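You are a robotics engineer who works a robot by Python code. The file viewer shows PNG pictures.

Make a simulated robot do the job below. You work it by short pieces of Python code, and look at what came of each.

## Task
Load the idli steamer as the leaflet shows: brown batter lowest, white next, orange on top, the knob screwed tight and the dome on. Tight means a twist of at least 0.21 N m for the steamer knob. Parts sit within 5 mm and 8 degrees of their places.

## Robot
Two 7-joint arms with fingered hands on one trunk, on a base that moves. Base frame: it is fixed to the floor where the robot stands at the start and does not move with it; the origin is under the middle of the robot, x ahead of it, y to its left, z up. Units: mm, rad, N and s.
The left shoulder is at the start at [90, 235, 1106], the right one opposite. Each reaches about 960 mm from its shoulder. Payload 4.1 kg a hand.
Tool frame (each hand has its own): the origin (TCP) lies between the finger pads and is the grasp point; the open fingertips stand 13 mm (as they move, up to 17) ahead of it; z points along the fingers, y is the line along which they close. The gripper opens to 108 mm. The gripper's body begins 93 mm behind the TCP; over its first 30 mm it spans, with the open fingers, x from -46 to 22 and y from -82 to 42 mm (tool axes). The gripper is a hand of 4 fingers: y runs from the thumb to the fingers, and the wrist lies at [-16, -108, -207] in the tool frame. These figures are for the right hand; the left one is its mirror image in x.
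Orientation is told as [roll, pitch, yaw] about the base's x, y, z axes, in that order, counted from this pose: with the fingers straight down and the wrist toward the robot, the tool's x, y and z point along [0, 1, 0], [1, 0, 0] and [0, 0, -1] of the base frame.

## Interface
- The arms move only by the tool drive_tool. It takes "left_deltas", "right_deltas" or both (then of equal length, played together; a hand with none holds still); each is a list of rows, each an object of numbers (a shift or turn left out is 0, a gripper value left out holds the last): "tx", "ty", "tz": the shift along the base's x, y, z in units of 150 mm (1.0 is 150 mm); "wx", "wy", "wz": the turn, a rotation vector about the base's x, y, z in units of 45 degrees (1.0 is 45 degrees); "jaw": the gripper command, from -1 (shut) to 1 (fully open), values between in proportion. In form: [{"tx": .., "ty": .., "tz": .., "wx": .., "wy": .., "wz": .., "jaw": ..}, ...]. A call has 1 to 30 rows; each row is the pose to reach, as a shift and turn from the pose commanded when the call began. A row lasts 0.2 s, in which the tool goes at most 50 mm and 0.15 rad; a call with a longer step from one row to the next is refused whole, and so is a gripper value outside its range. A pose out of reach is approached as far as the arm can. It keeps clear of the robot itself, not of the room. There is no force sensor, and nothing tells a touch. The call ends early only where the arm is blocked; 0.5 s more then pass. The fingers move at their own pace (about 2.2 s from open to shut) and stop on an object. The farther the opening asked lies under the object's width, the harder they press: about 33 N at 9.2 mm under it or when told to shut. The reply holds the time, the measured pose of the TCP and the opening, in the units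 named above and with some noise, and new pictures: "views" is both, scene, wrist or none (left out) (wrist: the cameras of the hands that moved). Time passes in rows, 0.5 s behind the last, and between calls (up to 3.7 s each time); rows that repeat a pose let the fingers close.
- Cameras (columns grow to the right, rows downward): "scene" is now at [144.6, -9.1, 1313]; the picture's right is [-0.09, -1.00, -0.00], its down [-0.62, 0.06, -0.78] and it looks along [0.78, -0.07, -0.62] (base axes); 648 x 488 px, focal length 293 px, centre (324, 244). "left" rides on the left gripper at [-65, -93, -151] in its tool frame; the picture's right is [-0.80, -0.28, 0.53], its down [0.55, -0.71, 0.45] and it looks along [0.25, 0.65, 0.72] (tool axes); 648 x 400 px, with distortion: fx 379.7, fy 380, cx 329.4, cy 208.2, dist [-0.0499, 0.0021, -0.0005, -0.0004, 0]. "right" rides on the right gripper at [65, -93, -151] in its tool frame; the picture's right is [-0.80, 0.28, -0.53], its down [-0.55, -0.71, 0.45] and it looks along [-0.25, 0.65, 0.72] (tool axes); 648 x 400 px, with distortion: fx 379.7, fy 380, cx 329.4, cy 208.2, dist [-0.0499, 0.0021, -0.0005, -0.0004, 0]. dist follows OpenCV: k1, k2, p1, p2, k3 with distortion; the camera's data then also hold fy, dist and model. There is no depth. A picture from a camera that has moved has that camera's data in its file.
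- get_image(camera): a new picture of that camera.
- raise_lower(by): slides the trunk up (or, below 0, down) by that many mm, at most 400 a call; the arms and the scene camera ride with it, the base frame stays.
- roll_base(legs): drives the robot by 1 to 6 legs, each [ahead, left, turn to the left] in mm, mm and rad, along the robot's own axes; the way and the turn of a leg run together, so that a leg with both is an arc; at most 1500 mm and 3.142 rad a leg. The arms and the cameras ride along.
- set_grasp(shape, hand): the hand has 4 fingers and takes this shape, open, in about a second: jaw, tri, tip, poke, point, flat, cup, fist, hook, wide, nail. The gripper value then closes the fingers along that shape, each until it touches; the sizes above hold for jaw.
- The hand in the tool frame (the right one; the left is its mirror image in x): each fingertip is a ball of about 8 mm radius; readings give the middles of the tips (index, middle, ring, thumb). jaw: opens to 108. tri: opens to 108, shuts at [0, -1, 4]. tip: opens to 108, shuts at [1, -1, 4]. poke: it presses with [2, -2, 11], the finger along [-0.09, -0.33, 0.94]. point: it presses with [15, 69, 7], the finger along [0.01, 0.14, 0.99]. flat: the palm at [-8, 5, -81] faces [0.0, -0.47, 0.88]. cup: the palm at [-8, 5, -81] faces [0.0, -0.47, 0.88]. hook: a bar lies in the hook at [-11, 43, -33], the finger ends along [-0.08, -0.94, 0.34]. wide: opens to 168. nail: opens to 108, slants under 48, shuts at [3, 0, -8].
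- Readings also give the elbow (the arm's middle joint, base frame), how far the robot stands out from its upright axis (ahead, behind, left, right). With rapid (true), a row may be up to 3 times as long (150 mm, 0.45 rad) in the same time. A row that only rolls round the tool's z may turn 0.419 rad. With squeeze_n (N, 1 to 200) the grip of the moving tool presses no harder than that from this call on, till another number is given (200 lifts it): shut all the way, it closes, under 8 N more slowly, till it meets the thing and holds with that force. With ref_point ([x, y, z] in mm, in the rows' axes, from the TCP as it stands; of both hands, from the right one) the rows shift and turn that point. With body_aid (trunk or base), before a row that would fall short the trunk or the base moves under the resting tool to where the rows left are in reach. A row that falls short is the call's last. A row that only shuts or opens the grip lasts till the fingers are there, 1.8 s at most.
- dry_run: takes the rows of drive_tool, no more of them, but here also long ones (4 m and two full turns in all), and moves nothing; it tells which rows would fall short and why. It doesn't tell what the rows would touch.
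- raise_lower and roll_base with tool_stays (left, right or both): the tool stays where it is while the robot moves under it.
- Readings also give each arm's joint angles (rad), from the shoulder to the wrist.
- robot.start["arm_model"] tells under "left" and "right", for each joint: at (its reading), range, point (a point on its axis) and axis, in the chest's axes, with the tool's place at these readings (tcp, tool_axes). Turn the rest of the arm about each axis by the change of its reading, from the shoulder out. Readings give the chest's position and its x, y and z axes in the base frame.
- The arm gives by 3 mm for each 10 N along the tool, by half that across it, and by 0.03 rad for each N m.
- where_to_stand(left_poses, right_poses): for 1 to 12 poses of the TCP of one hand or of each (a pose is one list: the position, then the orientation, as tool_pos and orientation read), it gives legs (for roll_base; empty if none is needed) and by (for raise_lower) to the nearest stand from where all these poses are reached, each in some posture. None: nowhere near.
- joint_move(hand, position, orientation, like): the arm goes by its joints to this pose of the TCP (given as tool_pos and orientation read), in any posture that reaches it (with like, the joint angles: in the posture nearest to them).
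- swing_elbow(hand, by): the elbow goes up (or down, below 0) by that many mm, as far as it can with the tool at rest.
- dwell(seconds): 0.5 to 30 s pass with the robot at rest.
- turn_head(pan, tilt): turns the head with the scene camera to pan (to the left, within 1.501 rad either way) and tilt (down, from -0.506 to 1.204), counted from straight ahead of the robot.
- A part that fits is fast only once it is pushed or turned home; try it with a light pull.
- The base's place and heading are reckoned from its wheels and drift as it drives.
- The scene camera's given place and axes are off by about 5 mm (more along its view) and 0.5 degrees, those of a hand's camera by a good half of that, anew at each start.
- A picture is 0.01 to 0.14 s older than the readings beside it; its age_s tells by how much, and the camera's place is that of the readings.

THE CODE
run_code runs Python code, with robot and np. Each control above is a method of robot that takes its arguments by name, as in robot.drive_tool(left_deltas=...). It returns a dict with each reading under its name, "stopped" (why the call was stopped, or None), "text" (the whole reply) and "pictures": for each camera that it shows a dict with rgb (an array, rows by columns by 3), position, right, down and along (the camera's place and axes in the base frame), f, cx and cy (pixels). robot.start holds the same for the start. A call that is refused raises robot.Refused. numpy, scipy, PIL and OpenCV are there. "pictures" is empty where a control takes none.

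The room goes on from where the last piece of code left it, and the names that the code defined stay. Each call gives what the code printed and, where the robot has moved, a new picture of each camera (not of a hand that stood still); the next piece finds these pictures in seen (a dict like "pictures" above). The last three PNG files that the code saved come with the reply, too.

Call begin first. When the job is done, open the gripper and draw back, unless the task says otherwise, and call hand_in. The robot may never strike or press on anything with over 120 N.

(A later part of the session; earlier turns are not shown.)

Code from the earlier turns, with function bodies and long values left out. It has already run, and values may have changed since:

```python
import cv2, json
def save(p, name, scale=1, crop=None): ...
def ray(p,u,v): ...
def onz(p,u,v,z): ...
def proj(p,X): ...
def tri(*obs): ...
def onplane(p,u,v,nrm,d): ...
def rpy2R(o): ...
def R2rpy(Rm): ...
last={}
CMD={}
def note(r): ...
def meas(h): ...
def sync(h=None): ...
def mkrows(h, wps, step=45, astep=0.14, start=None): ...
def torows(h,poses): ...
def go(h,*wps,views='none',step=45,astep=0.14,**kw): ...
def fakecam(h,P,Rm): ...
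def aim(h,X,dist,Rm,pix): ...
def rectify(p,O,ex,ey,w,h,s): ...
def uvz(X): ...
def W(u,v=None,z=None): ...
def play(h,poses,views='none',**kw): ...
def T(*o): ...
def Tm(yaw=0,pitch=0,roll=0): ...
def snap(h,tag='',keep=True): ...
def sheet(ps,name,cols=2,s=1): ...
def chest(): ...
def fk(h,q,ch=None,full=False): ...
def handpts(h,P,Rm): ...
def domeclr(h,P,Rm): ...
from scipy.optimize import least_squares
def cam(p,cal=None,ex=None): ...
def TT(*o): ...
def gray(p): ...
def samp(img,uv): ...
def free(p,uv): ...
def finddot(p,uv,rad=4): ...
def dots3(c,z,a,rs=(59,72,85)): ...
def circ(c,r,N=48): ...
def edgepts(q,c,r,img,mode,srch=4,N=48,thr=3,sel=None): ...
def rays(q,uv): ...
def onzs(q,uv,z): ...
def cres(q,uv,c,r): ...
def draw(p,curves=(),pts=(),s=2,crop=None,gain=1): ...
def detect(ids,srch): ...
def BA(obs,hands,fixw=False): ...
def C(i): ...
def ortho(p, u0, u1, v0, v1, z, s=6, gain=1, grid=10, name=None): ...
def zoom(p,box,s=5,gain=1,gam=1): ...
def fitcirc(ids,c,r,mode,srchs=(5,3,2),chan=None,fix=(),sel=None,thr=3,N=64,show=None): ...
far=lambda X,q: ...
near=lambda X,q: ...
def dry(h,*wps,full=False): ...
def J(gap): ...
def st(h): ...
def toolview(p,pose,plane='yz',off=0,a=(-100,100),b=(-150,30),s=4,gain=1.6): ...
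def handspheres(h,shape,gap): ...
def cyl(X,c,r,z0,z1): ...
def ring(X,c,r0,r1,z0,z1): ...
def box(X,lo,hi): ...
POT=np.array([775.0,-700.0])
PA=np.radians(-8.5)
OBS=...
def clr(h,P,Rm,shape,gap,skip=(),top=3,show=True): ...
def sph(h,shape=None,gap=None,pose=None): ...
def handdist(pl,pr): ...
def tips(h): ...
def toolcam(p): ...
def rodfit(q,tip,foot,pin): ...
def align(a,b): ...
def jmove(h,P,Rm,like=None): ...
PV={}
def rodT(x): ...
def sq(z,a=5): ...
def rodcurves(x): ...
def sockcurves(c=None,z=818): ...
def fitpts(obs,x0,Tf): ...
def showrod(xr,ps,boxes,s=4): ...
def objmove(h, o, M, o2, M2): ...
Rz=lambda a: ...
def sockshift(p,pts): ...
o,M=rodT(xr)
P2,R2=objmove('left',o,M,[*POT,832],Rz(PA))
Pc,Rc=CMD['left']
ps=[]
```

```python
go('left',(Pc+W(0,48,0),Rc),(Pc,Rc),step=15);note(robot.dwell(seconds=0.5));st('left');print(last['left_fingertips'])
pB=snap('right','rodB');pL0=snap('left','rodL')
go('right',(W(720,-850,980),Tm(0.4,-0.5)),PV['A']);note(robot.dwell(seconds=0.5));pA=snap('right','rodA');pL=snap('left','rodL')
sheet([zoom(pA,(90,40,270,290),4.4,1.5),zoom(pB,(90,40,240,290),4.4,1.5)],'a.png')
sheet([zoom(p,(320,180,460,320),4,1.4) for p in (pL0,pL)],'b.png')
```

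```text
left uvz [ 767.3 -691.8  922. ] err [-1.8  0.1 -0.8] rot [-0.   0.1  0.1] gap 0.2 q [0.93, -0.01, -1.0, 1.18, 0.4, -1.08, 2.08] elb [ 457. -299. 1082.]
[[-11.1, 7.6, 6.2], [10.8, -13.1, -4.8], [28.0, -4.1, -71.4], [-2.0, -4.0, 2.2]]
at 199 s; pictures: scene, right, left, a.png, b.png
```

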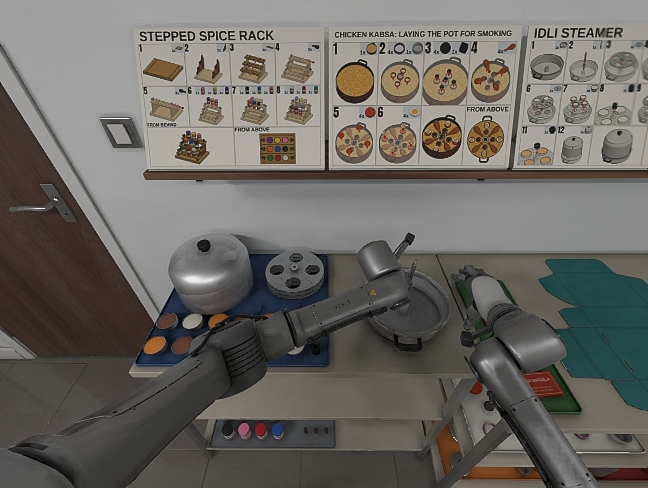

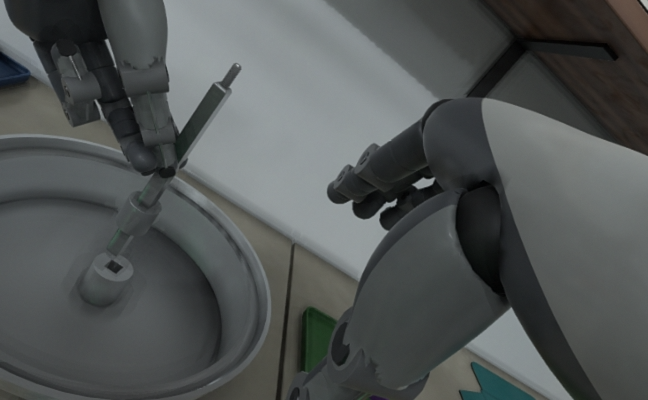

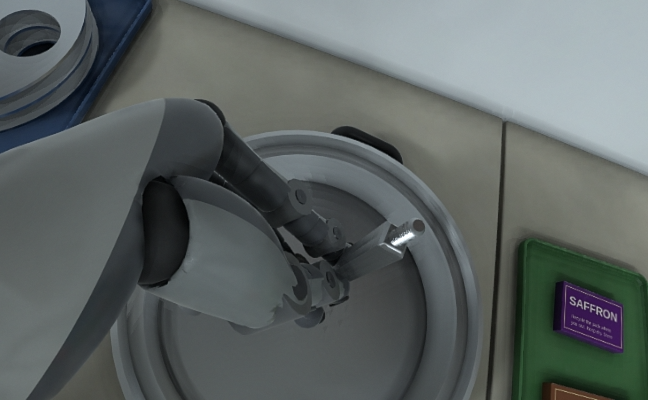

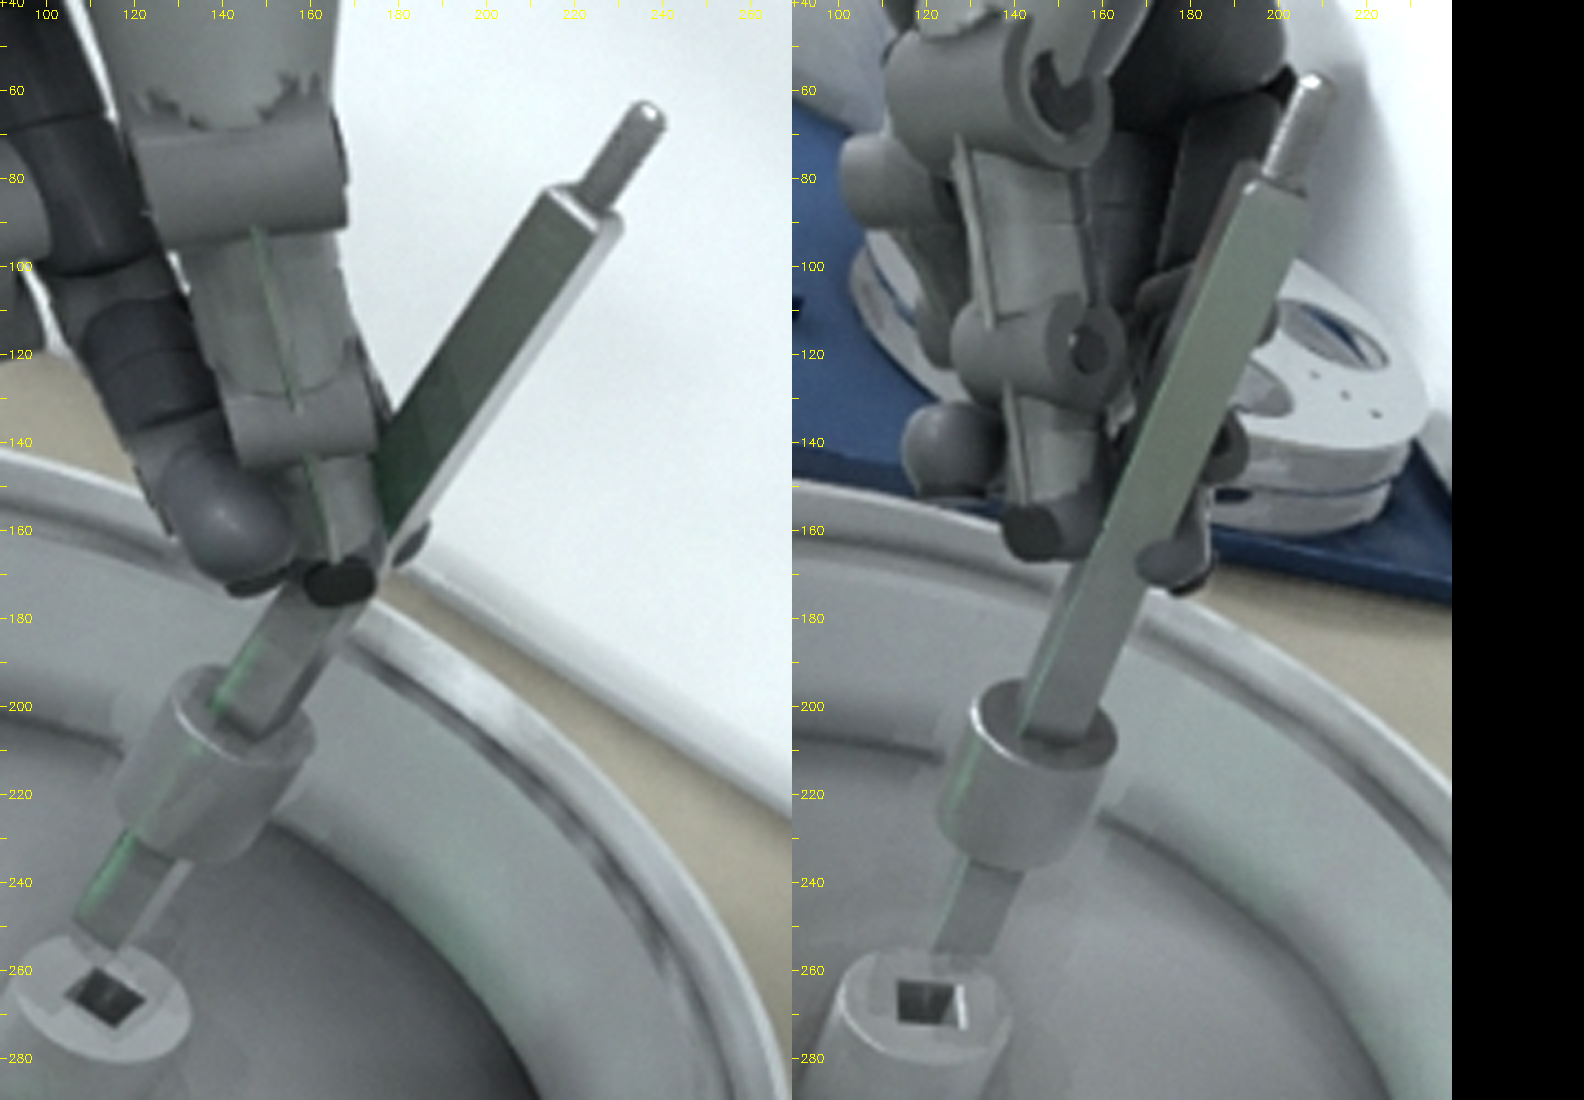

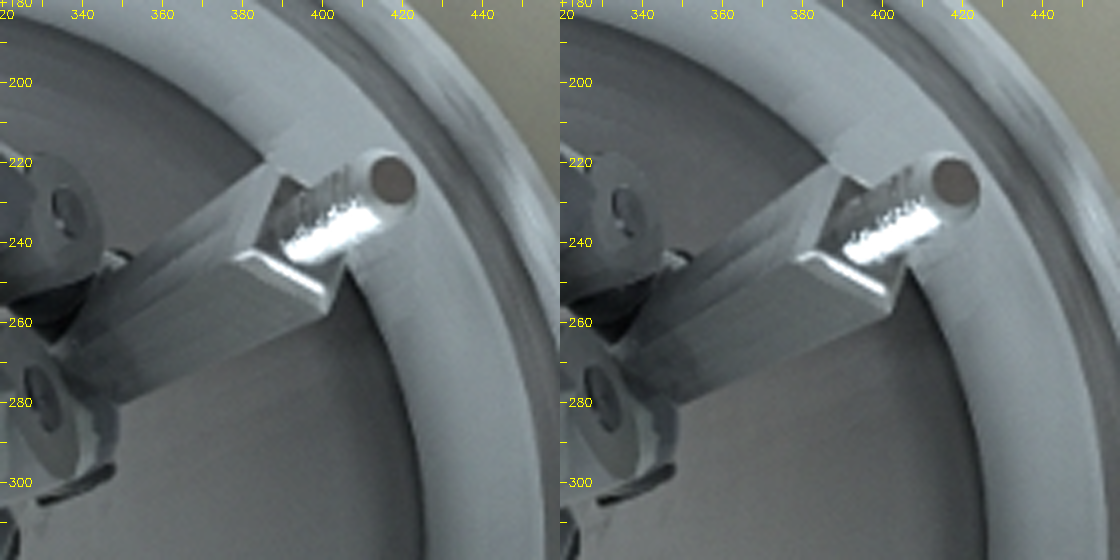

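```python
def Z(x0,y0,s,off=0): return lambda X,Y:np.array([x0+(X-off)/s-0.5,y0+Y/s-0.5])
a=Z(90,40,4.4);b=Z(90,40,4.4,792)
sA=sockshift(pA,[((-1,-1),a(115,1029)),((-1,1),a(63,997)),((1,-1),a(148,1001))])
sB=sockshift(pB,[((-1,1),b(897,980)),((-1,-1),b(897,1021)),((1,-1),b(965,1027))])
obs=[(pA,X,a(*uv)-sA) for X,uv in [((-5,5,.8),(72,922)),((-5,-5,.8),(110,950)),((-5,5,53.5),(212,716)),((-5,-5,53.5),(257,742)),((5,-5,53.5),(291,722)),((-5,5,157),(543,197)),((-5,-5,157),(592,237)),((5,-5,157),(626,222)),((0,0,174),(651,110))]]
obs+=[(pB,X,b(*uv)-sB) for X,uv in [((-5,-5,.8),(934,947)),((5,-5,.8),(990,955)),((-5,-5,53.5),(1023,735)),((5,-5,53.5),(1086,745)),((-5,-5,157),(1246,193)),((5,-5,157),(1308,200)),((0,0,174),(1317,84))]]
xr,e=fitpts(obs,[*POT,832,0,0,PA],rodT);print(xr[:3],np.degrees(xr[3:]),e)
o,M=rodT(xr);P2,R2=objmove('left',o,M,[*POT,820.5],Rz(PA))
go('left',(P2+[0,0,6],R2),(P2,R2),step=4,astep=0.03);note(robot.dwell(seconds=0.5));st('left')
xr=np.array([*POT,820.5,0,0,PA])
pA=snap('right','rodA');pL0=snap('left','rodL')
go('right',(W(720,-850,980),Tm(0.4,-0.5)),PV['B']);note(robot.dwell(seconds=0.5));pB=snap('right','rodB');pL=snap('left','rodL')
showrod(xr,[pA,pB],[(80,50,270,310),(80,50,250,310)],3.5)
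sheet([zoom(pA,(90,230,150,290),12,1.6),zoom(pB,(90,230,150,290),12,1.6)],'b.png',2)
```

```text
shift [[1.1 0. ]
 [1.5 0.9]
 [0.6 0.6]]
shift [[ 1.6 -0.8]
 [ 1.2 -1.4]
 [ 2.2 -1.3]]
[ 778.3 -694.   829.9] [ 2.  -2.1 -6.6] [-0.3 -0.6  2.4  0.8 -1.5 -2.1  0.3  0.6 -0.7 -0.2  0.1 -2.1  2.2 -0.5 -0.5  1.1 -0.  -0.   0.3  0.7  0.8 -0.3 -0.7  0.4 -1.   0.1 -0.6 -0.2  0.7
  3.8  0.  -0.4]
left uvz [ 769.2 -694.7  912. ] err [-0.2 -0.3 -1.6] rot [ 0.2 -0.1  0.1] gap 0.2 q [0.94, -0.02, -0.99, 1.13, 0.47, -1.03, 2.02] elb [ 459. -304. 1081.]
at 204 s; pictures: scene, right, left, a.png, b.png
```

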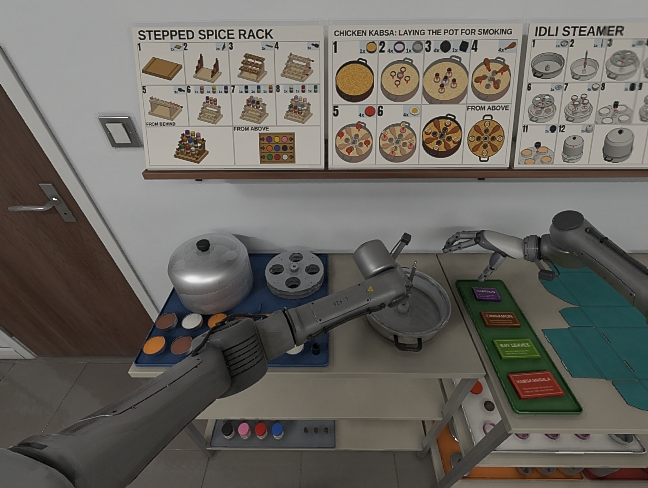

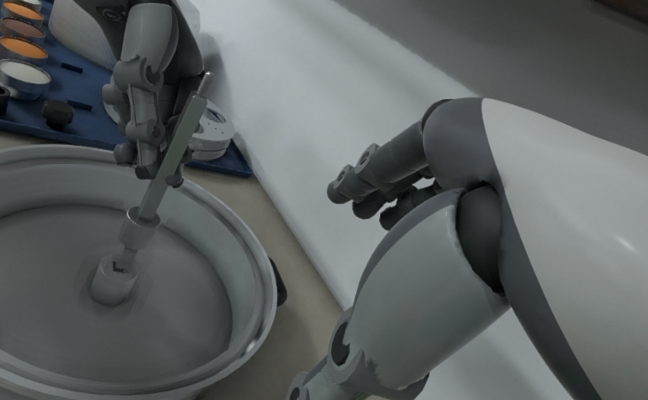

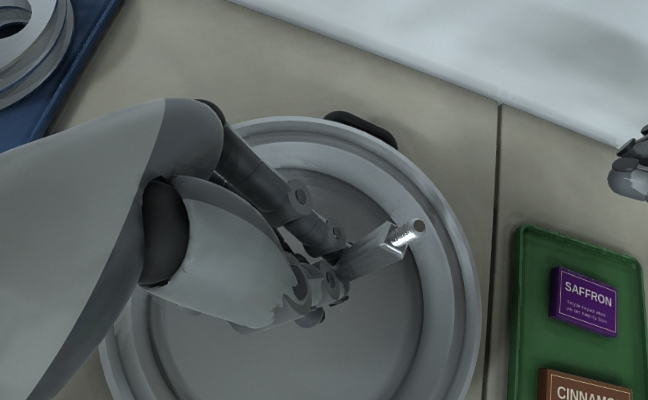

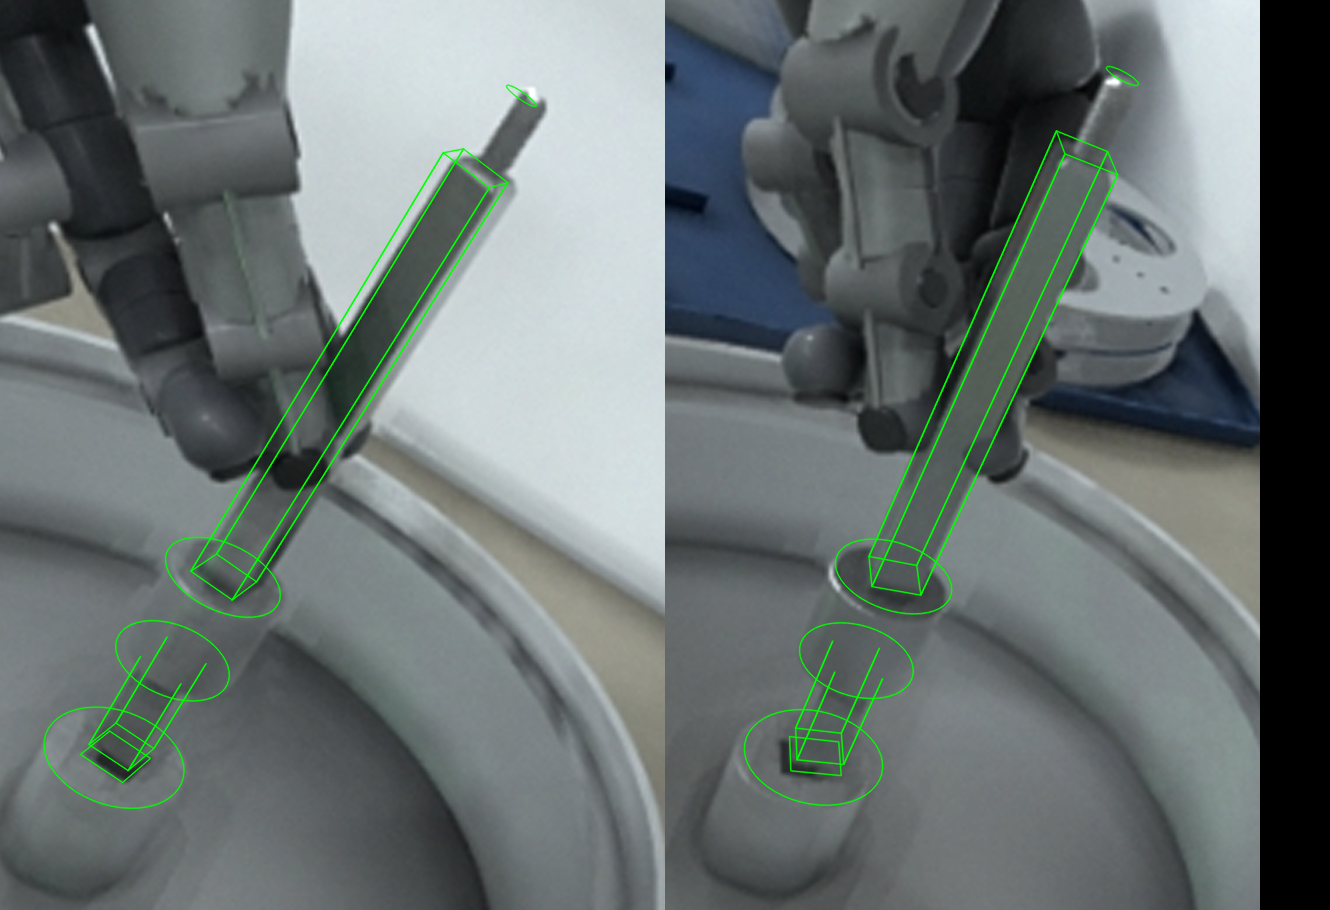

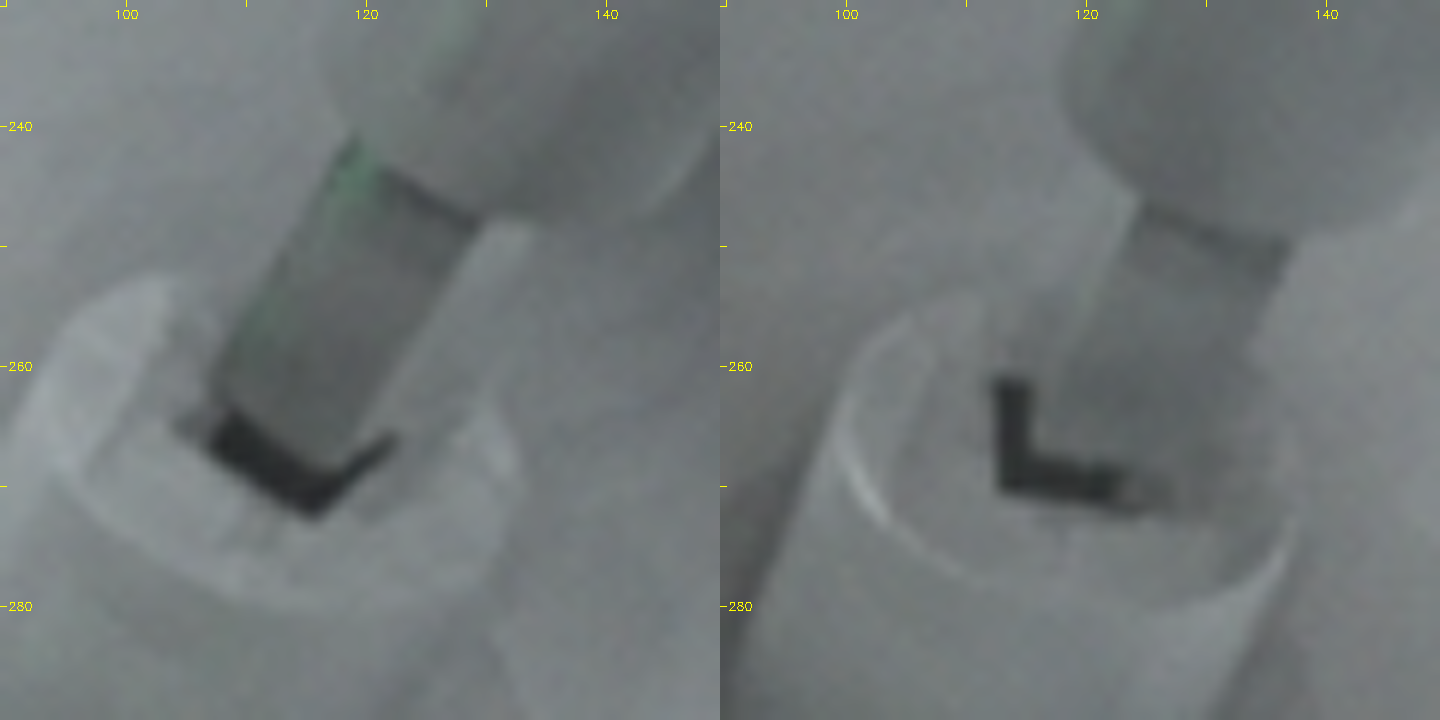

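```python
a=Z(90,230,12);b=Z(90,230,12,720)
sA=sockshift(pA,[((-1,-1),a(316,521)),((-1,1),a(175,427)),((1,-1),a(400,440))])
sB=sockshift(pB,[((-1,1),b(993,377)),((-1,-1),b(997,490))])
obs=[(pA,(-5,5,.8),a(208,395)-sA),(pA,(-5,-5,.8),a(330,474)-sA),(pB,(-5,-5,.8),b(1027,458)-sB),(pA,(-5,5,25),a(355,140)-sA)][:3]
x3,e=fitpts(obs,[*POT,820.],lambda x:(np.array(x),Rz(PA)));print(x3,e)
d=np.r_[POT-x3[:2],0]
Pc,Rc=CMD['left']
go('left',(Pc+W(d),Rc),(Pc+W(d)+[0,0,-8],Rc),step=1.5);note(robot.dwell(seconds=0.5));st('left')
pB=snap('right','rodB')
xr=np.array([*POT,x3[2]-8,0,0,PA])
sheet([draw(pB,rodcurves(xr)+sockcurves(),[],3.5,(80,50,250,310),1.4),zoom(pB,(90,215,150,290),12,1.6)],'b.png',2)
```

```text
shift [[ 1.3 -0.2]
 [ 1.7  0. ]
 [ 0.3 -0. ]]
shift [[-2.8  1. ]
 [-2.8  0.5]]
[ 775.6 -700.1  820.2] [-0.5 -0.4  0.5  0.4  0.  -0. ]
left uvz [ 768.2 -693.8  905.5] err [-0.6  0.5 -0.1] rot [ 0.2 -0.   0.1] gap 0.2 q [0.93, -0.02, -0.99, 1.13, 0.46, -1.02, 2.02] elb [ 456. -304. 1081.]
at 206 s; pictures: scene, left, b.png
```

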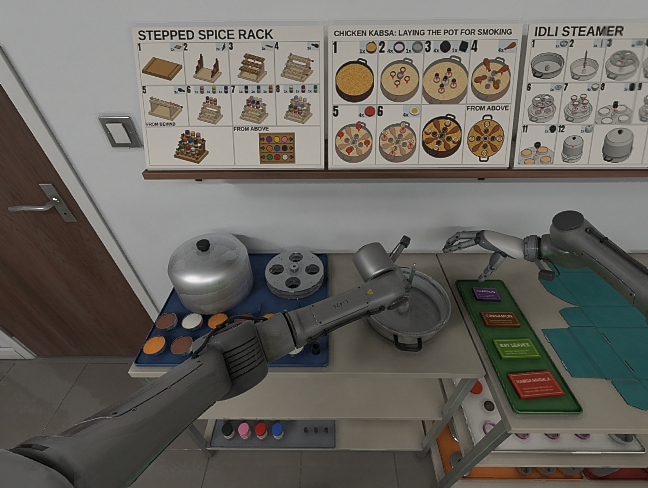

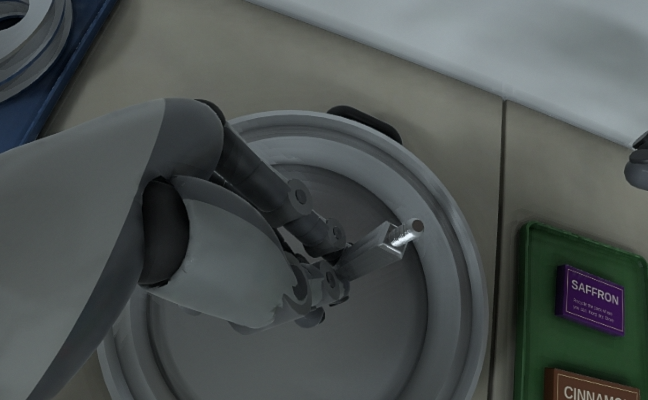

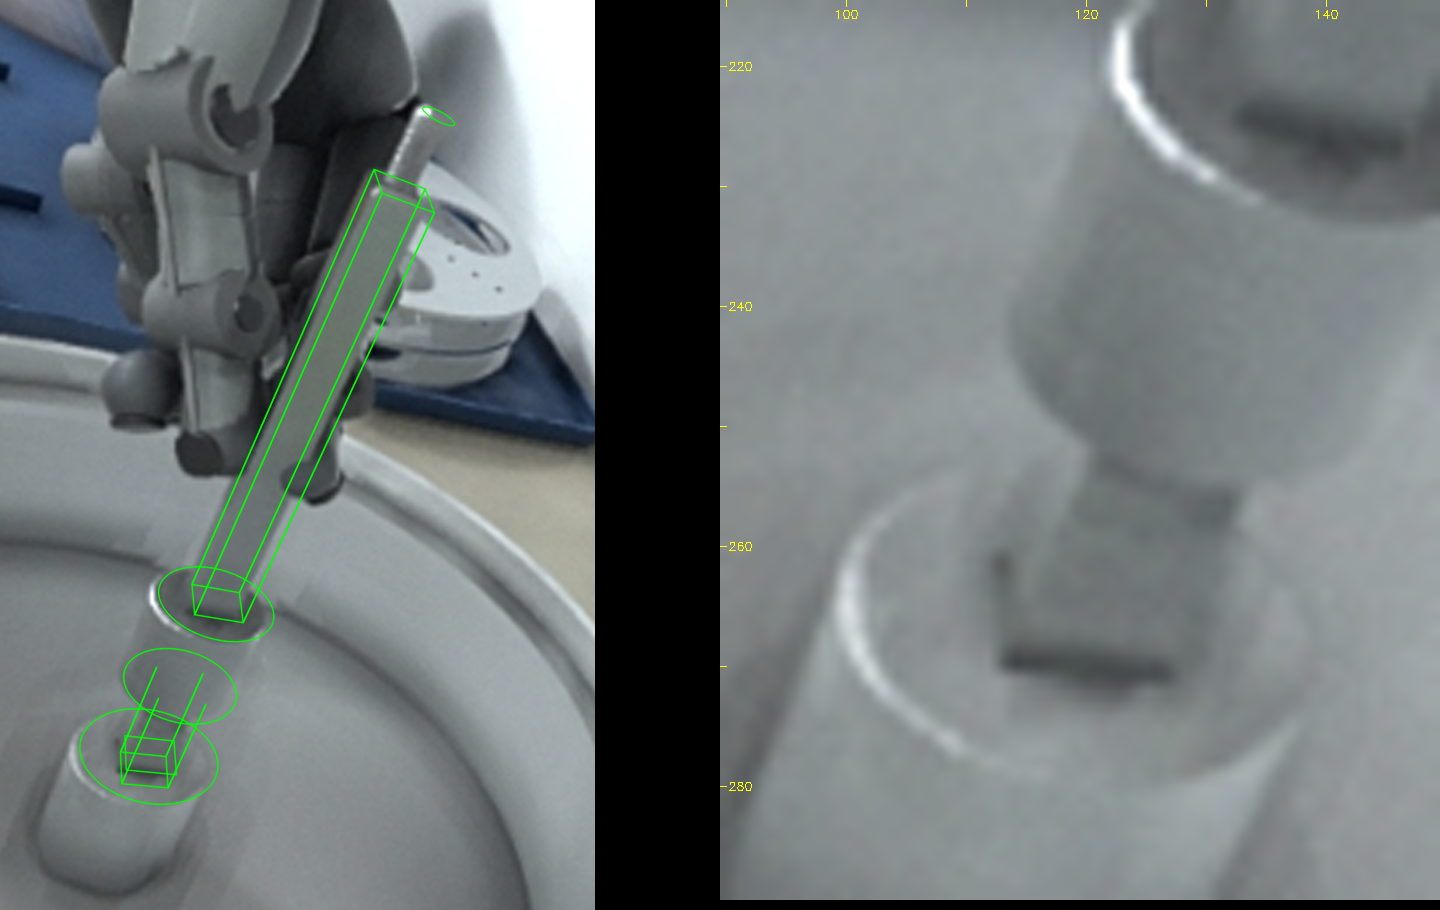

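```python
Pc,Rc=CMD['left']
go('left',(Pc+[0,0,-12],Rc),step=2);st('left');p1=snap('right','rodB')
go('left',(Pc+[0,0,-24.5],Rc),step=2);note(robot.dwell(seconds=0.5));st('left');p2=snap('right','rodB')
sheet([draw(p1,rodcurves([*POT,800.2,0,0,PA])+sockcurves(),[],3.5,(80,70,220,310),1.4),draw(p2,rodcurves([*POT,789.5,0,0,PA])+sockcurves(),[],3.5,(80,70,220,310),1.4),zoom(p2,(90,215,150,290),10,1.6)],'b.png',3)
```

```text
left uvz [ 767.6 -694.2  892.8] err [-1.1  0.1 -0.8] rot [ 0.2 -0.   0.1] gap 0.2 q [0.94, -0.02, -1.03, 1.1, 0.47, -0.98, 2.04] elb [ 459. -302. 1080.]
left uvz [ 769.7 -692.9  880.7] err [ 0.9  1.4 -0.4] rot [ 0.2 -0.   0.1] gap 0.2 q [0.95, -0.01, -1.09, 1.06, 0.5, -0.93, 2.07] elb [ 459. -304. 1084.]
at 210 s; pictures: scene, left, b.png
```

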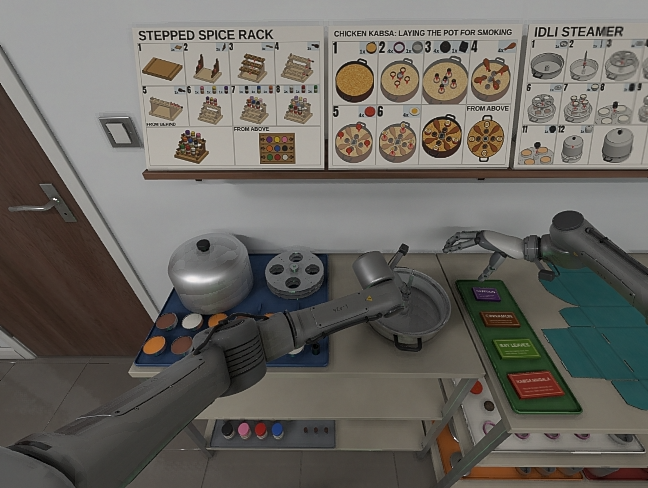

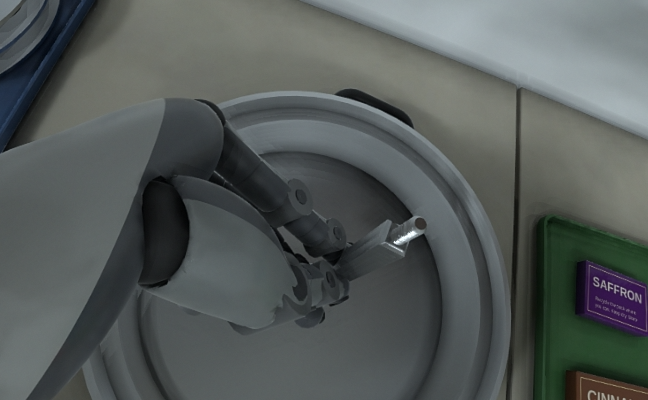

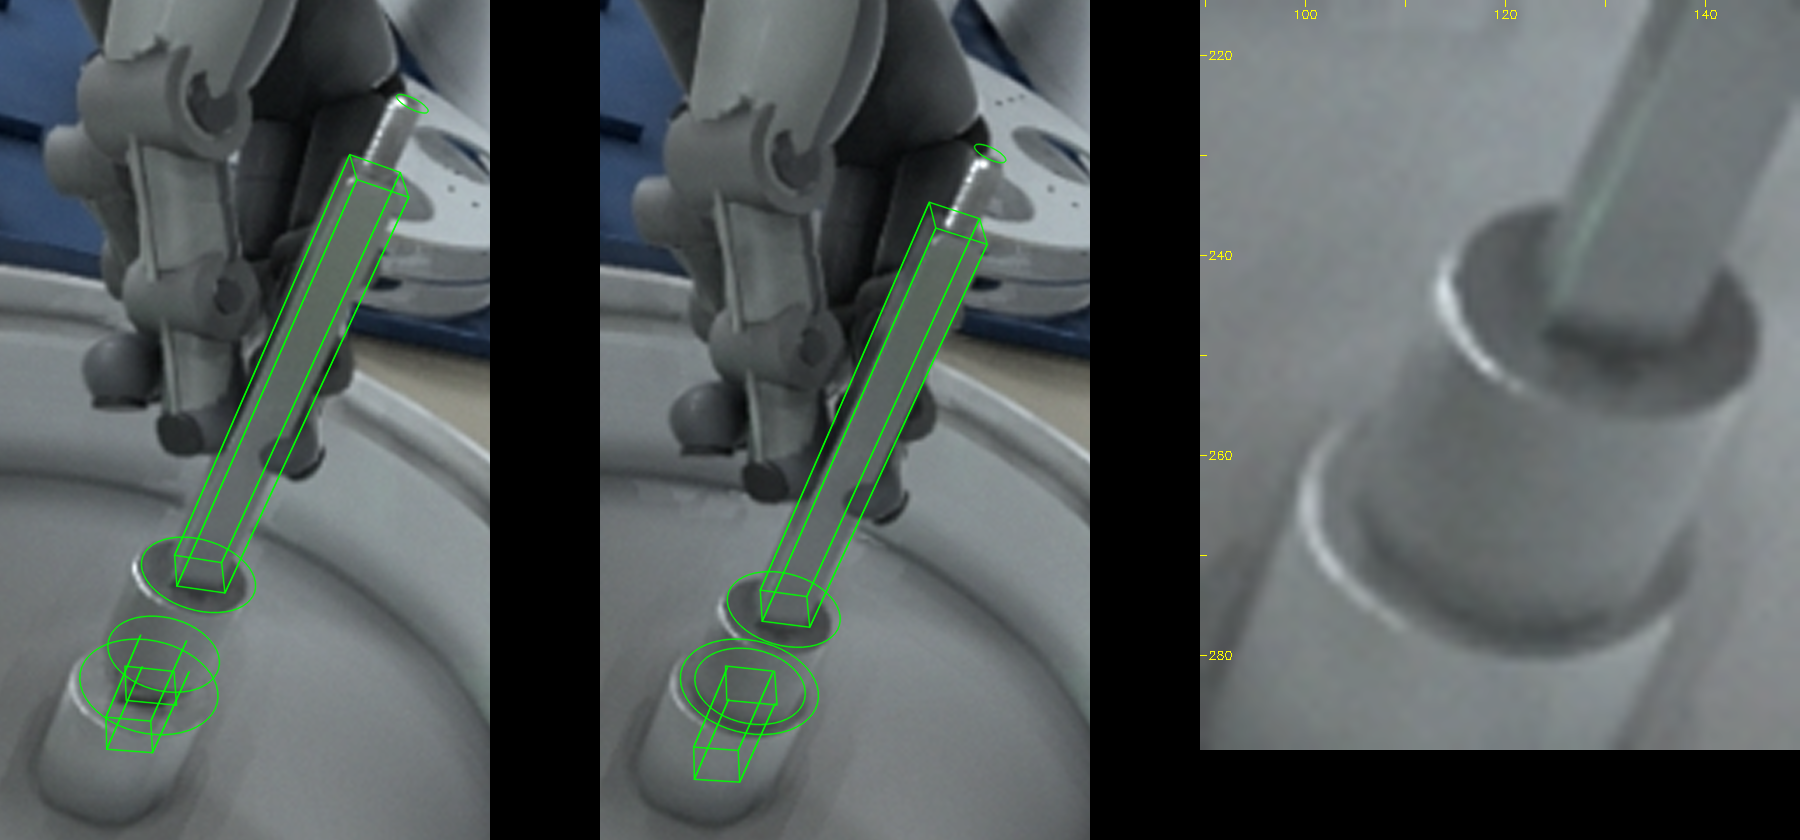

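```python
go('left',(Pc+[0,0,-28],Rc),step=1.5);note(robot.dwell(seconds=0.5));st('left');p1=snap('right','rodB')
go('left',(Pc+[0,0,-25],Rc),step=3)
go('left',(None,None,J(40)));note(robot.dwell(seconds=0.5));print(last['left_fingertips']);p2=snap('right','rodB')
go('left',(CMD['left'][0]+W(0,50,15),Rc),step=12);p3=snap('right','rodB')
sheet([zoom(p,(80,90,220,310),4,1.5) for p in (p1,p2,p3)],'b.png',3)
```

```text
left uvz [ 768.2 -695.2  879.5] err [-0.6 -0.9  1.9] rot [ 0.1 -0.2  0. ] gap 0.2 q [0.95, -0.01, -1.09, 1.06, 0.5, -0.92, 2.07] elb [ 462. -304. 1081.]
[[-10.2, 27.6, 4.9], [9.3, 28.5, 4.6], [27.2, -6.9, -60.2], [2.0, -29.2, 3.2]]
at 216 s; pictures: scene, left, b.png
```

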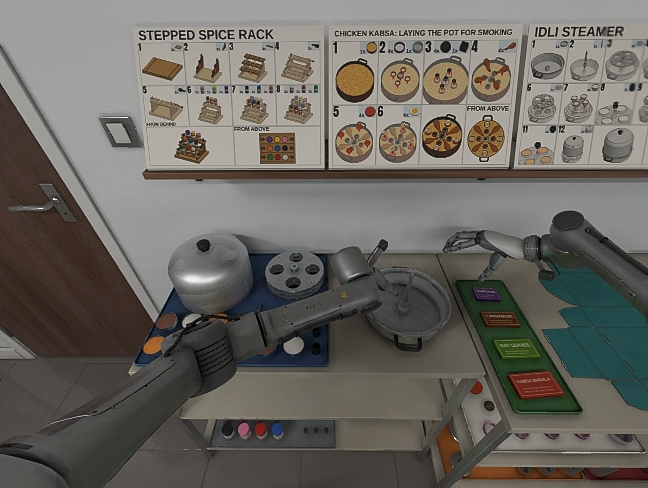

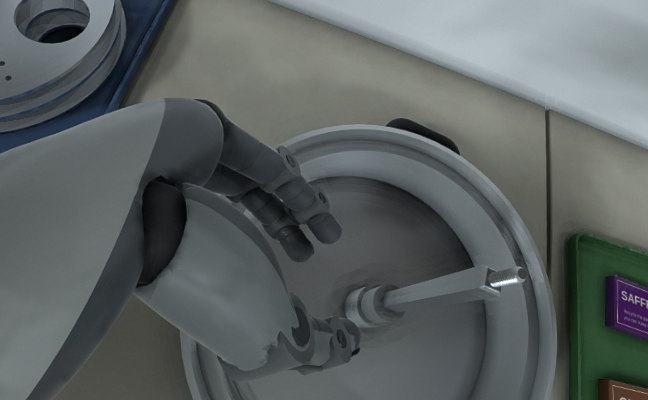

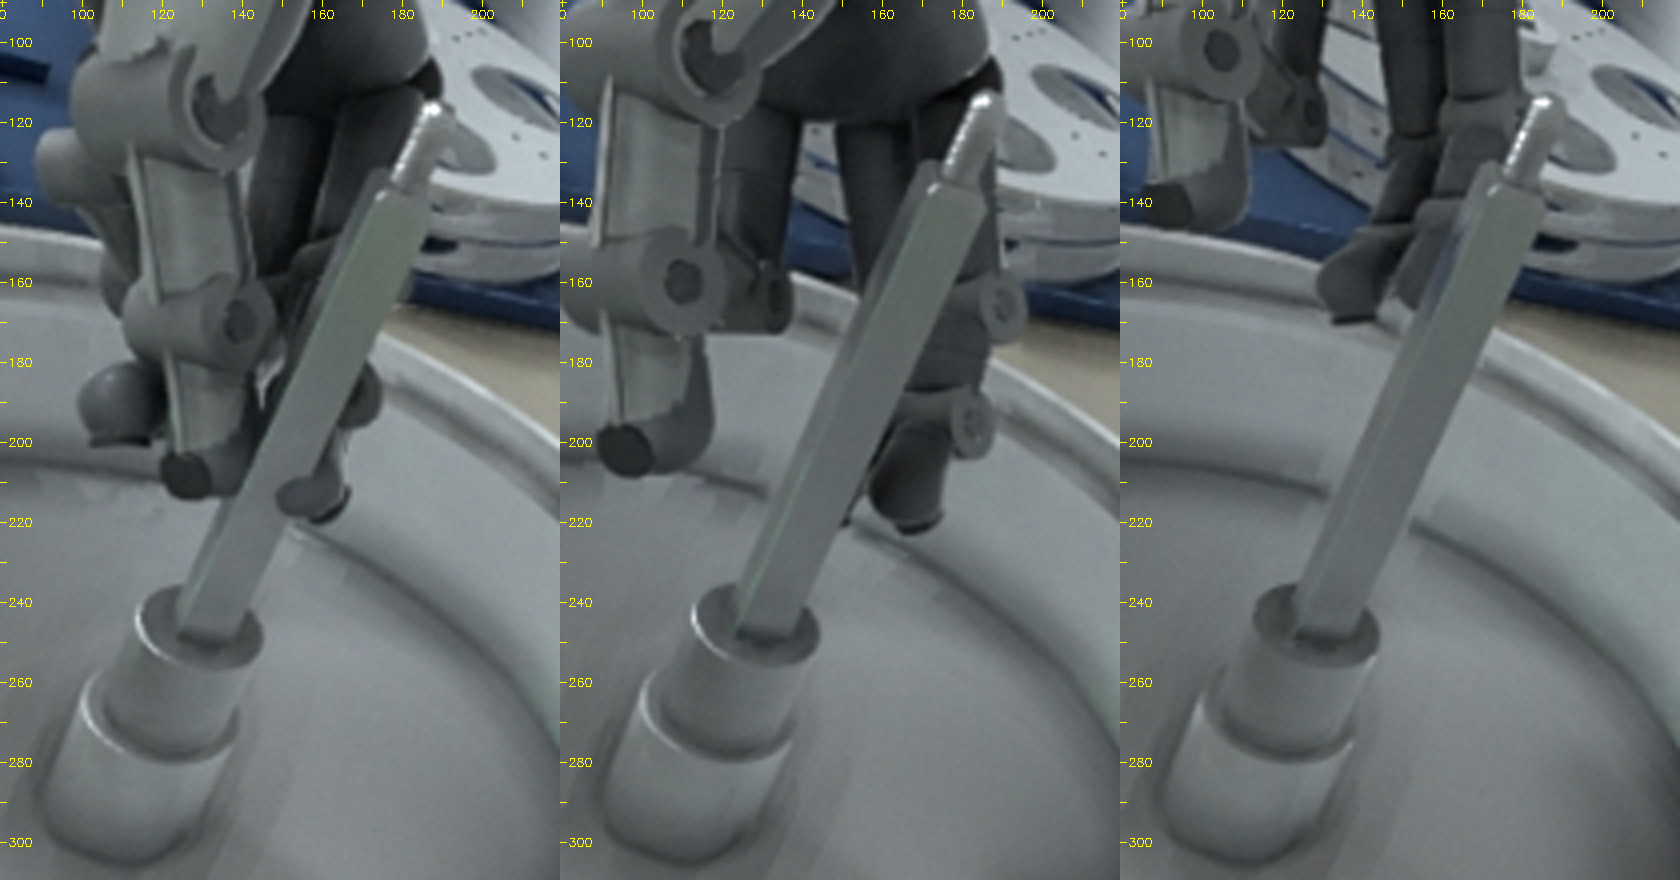

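```python
go('left',(W(760,-580,1000),Rc),(W(680,-420,1080),Tm(0,0,-0.3)),(W(620,-200,1150),Tm(-0.1,0,0),1));st('left')
note(robot.dwell(seconds=0.5))
pB=snap('right','rodB');go('right',(W(720,-850,980),Tm(0.4,-0.5)),PV['A']);note(robot.dwell(seconds=0.5));pA=snap('right','rodA')
sheet([draw(p,rodcurves([*POT,789.5,0,0,PA])+sockcurves()+[circ([*POT,844.8],128.7)],[],4,(70,80,290,310),1.4) for p in (pA,pB)],'a.png')
OBS['rod']=lambda X:np.minimum(cyl(X,POT,7,818,948),cyl(X,POT,3,948,964))
note(robot.set_grasp(shape='tip',hand='right'))
go('right',(W(680,-800,1120),Tm(0,-0.1,0.3),J(46)))
note(robot.raise_lower(by=-110));sync();st('left');st('right')
Rp=Tm(0.08,0,0.5);cp=W(920,-356.6,833.5);Pp=cp-Rp@[0,0,3.6]
clr('right',Pp,Rp,'tip',46);Rq=Tm(0.08+PA+0.01,0,0.5);Pq=W(*POT,855)-Rq@[0,0,3.6];clr('right',Pq,Rq,'tip',28)
dry('right',(W(700,-560,1020),Rp),(Pp+[0,0,80],Rp),(Pp,Rp),(Pp+[0,0,60],Rp),(W(775,-520,990),Rq),(Pq+[0,0,140],Rq),(Pq,Rq))
```

```text
left uvz [ 620.  -200.5 1149.5] err [ 0.  -0.5 -0.5] rot [-0.  0.  0.] gap 102.9 q [0.96, 1.4, -0.86, 2.47, 0.99, -1.36, 1.26] elb [ 338.  122. 1317.]
left uvz [ 619.  -200.5 1041.8] err [0. 0. 0.] rot [0. 0. 0.] gap 102.9 q [0.96, 1.4, -0.88, 2.47, 0.98, -1.35, 1.26] elb [ 337.  122. 1210.]
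right uvz [ 680.2 -800.8 1011. ] err [0. 0. 0.] rot [0. 0. 0.] gap 46.9 q [0.39, 0.83, 0.0, 2.18, 0.91, -1.52, 0.71] elb [ 301. -968.  975.]
[('plates', 0.1), ('phub', 8.5), ('floor', 39.1)]
[('rod', 6.5), ('boss', 29.0), ('pot', 58.3)]
every row is in reach
at 228 s; pictures: scene, right, left, a.png
```

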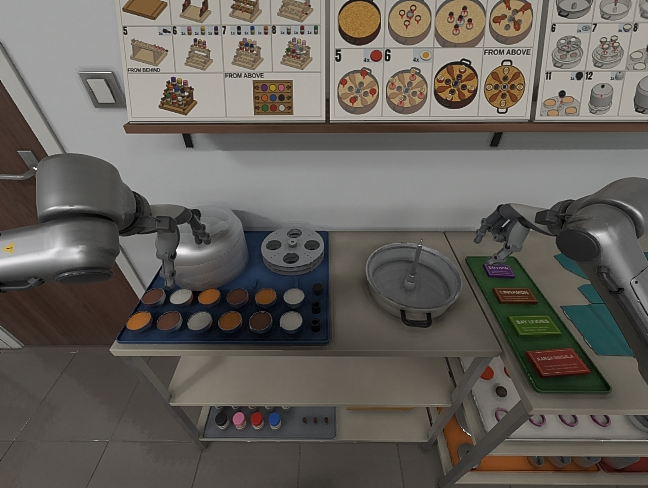

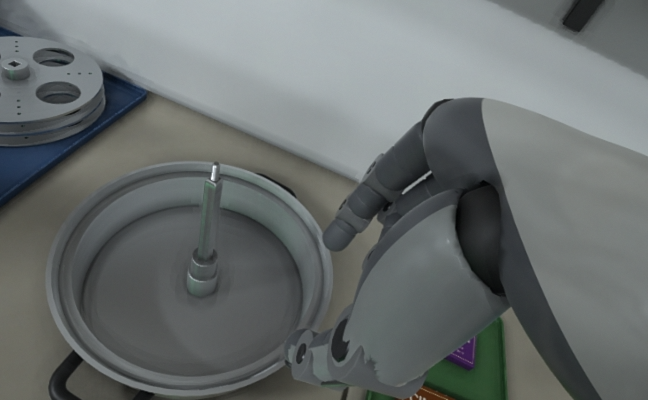

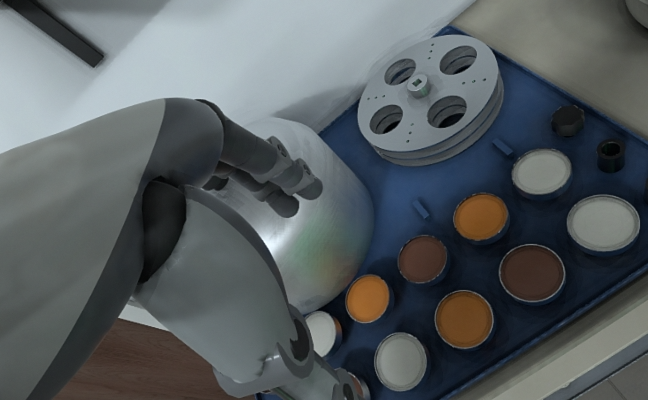

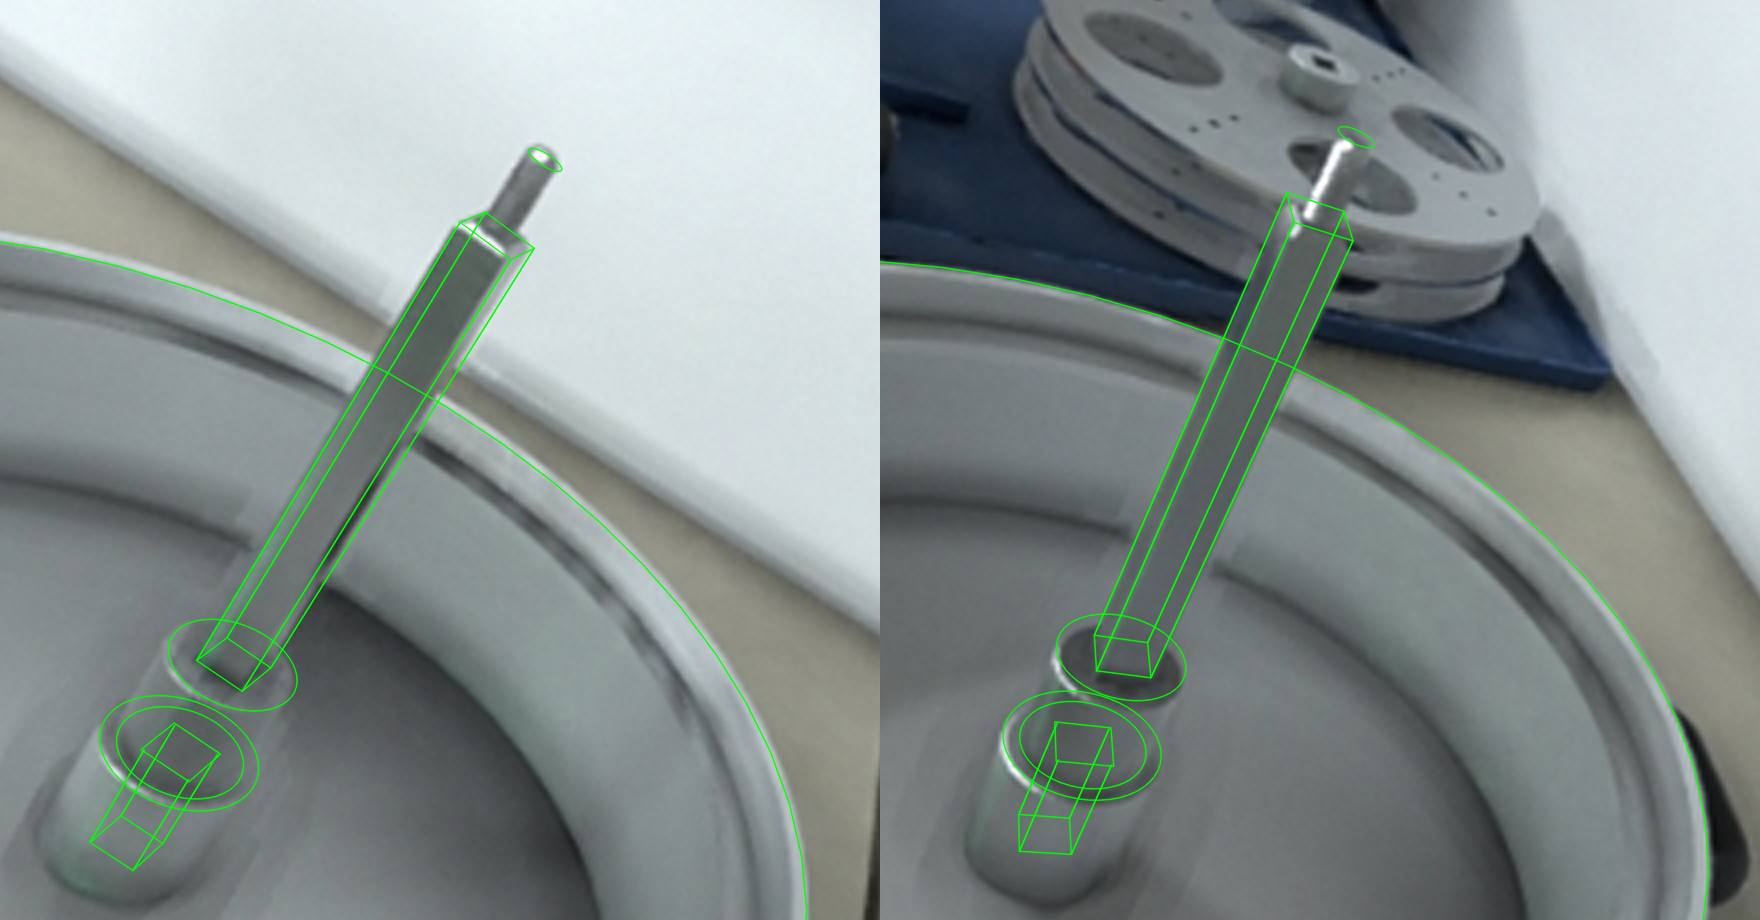

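```python
DOT=dots3((0,0),0,0,(57.9,70.9,83.9))
def platecurves(x):
    o,M=rodT(x);cs=[circ([0,0,0],99,96),circ([0,0,15],14),sq(15,5.4)]+[circ([61*np.cos(k*np.pi/2),61*np.sin(k*np.pi/2),0],25.2) for k in range(4)]
    return [o+c@M.T for c in cs]
def platecam(p,x):
    # camera expressed in the plate frame
    o,M=rodT(x);q=dict(cam(p));q['position']=M.T@(q['position']-o)
    for k in ('right','down','along'): q[k]=M.T@q[k]
    return q
def platefit(ps,x0,srchs=(8,4,2),show=None,prior=None,holes=True):
    x=np.array(x0,float)
    for s_ in srchs:
        O=[]
        for p in ps:
            q=platecam(p,x);uv=proj(q,DOT);d=[];g=gray(p)
            for k in range(12):
                if free(p,uv[k]) and uv[k].min()>14 and uv[k,0]<634 and uv[k,1]<386 and (DOT[k]-q['position'])@q['along']>40:
                    f=finddot2(p,uv[k],s_,380*1.4/np.linalg.norm(DOT[k]-q['position']))
                    if f is not None:d.append((k,f))
            es=[]
            if s_<=4:
                if holes:
                  for k in range(4):
                    c=np.array([61*np.cos(k*np.pi/2),61*np.sin(k*np.pi/2),0]);e=edgepts(q,c,25.2,g,'abs',s_,32,5,lambda X:near(X,q))
                    if len(e)>4:es.append((c,25.2,e))
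                e=edgepts(q,np.zeros(3),99,g,'abs',s_,96,5,lambda X:far(X,q))
                if len(e)>4:es.append((np.zeros(3),99,e))
            O.append((p,d,es))
        def f(x):
            rr=[(x-np.array(x0))/(np.array([20,20,20,.2,.2,.2]) if prior is None else prior)*0.3]
            for p,d,es in O:
                q=platecam(p,x)
                if d: rr.append((proj(q,DOT[[k for k,_ in d]]).reshape(-1,2)-np.array([u for _,u in d])).ravel())
                for c,r_,e in es: rr.append(cres(q,e,c,r_)*0.7)
            return np.concatenate(rr)
        s=least_squares(f,x,loss='cauchy',f_scale=0.5 if s_<=4 else 2,x_scale=[1,1,1,.01,.01,.01]);x=s.x
    print('plate',x[:3],np.degrees(x[3:]),'dots',[len(d) for _,d,_ in O],'edges',[sum(len(e[2]) for e in es) for _,_,es in O],'res %.2f'%np.median(abs(s.fun)))
    if show: sheet([draw(p,platecurves(x),[[u for _,u in d]] if d else [],1.5,gain=1.3) for p,d,es in O],show)
    return x
def finddot2(p,uv,rad,sig):
    g=gray(p);sig=max(0.9,0.6*sig);d=cv2.GaussianBlur(g,(0,0),2.5*sig+1)-cv2.GaussianBlur(g,(0,0),sig)
    u,v=np.round(uv).astype(int);w=d[v-rad:v+rad+1,u-rad:u+rad+1]
    k=np.unravel_index(w.argmax(),w.shape);u+=k[1]-rad;v+=k[0]-rad
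    if d[v,u]<5: return None
    m=int(np.ceil(2*sig));w=np.clip(d[v-m:v+m+1,u-m:u+m+1]-0.3*d[v,u],0,None);ys,xs=np.mgrid[-m:m+1,-m:m+1]
    if w.shape!=xs.shape: return None
    return np.array([u+(w*xs).sum()/w.sum(),v+(w*ys).sum()/w.sum()])
# mask for a half closed hand
HM=np.zeros((400,648),np.uint8);cv2.fillPoly(HM,[np.array([[300,240],[335,175],[420,110],[440,90],[490,90],[648,145],[648,400],[280,400],[280,300],[300,275]])],1)
go('right',(W(700,-620,1030),Rp),(W(860,-420,930),Rp),(Pp+[0,0,30],Rp));note(robot.dwell(seconds=0.5));st('right');print(tips('right'))
p=snap('right','plate');xp=platefit([p],[920,-356.6,824.3,0,0,-0.01],show='a.png')
```

```text
right uvz [ 921.3 -356.8  866. ] err [ 1.1  1.5 -0.7] rot [-0.3 -0.1  0.1] gap 46.9 q [1.15, 0.03, -0.65, 0.72, 0.71, -0.82, 0.77] elb [ 505. -616. 1050.]
[[ 952.3 -352.8  862.5]
 [ 919.8 -388.4  906.7]
 [ 917.8 -409.9  905.9]
 [ 890.4 -361.3  861.2]]
plate [ 920.9 -356.2  824.7] [-0.1 -0.  -0.5] dots [6] edges [38] res 0.01
at 232 s; pictures: scene, right, a.png
```

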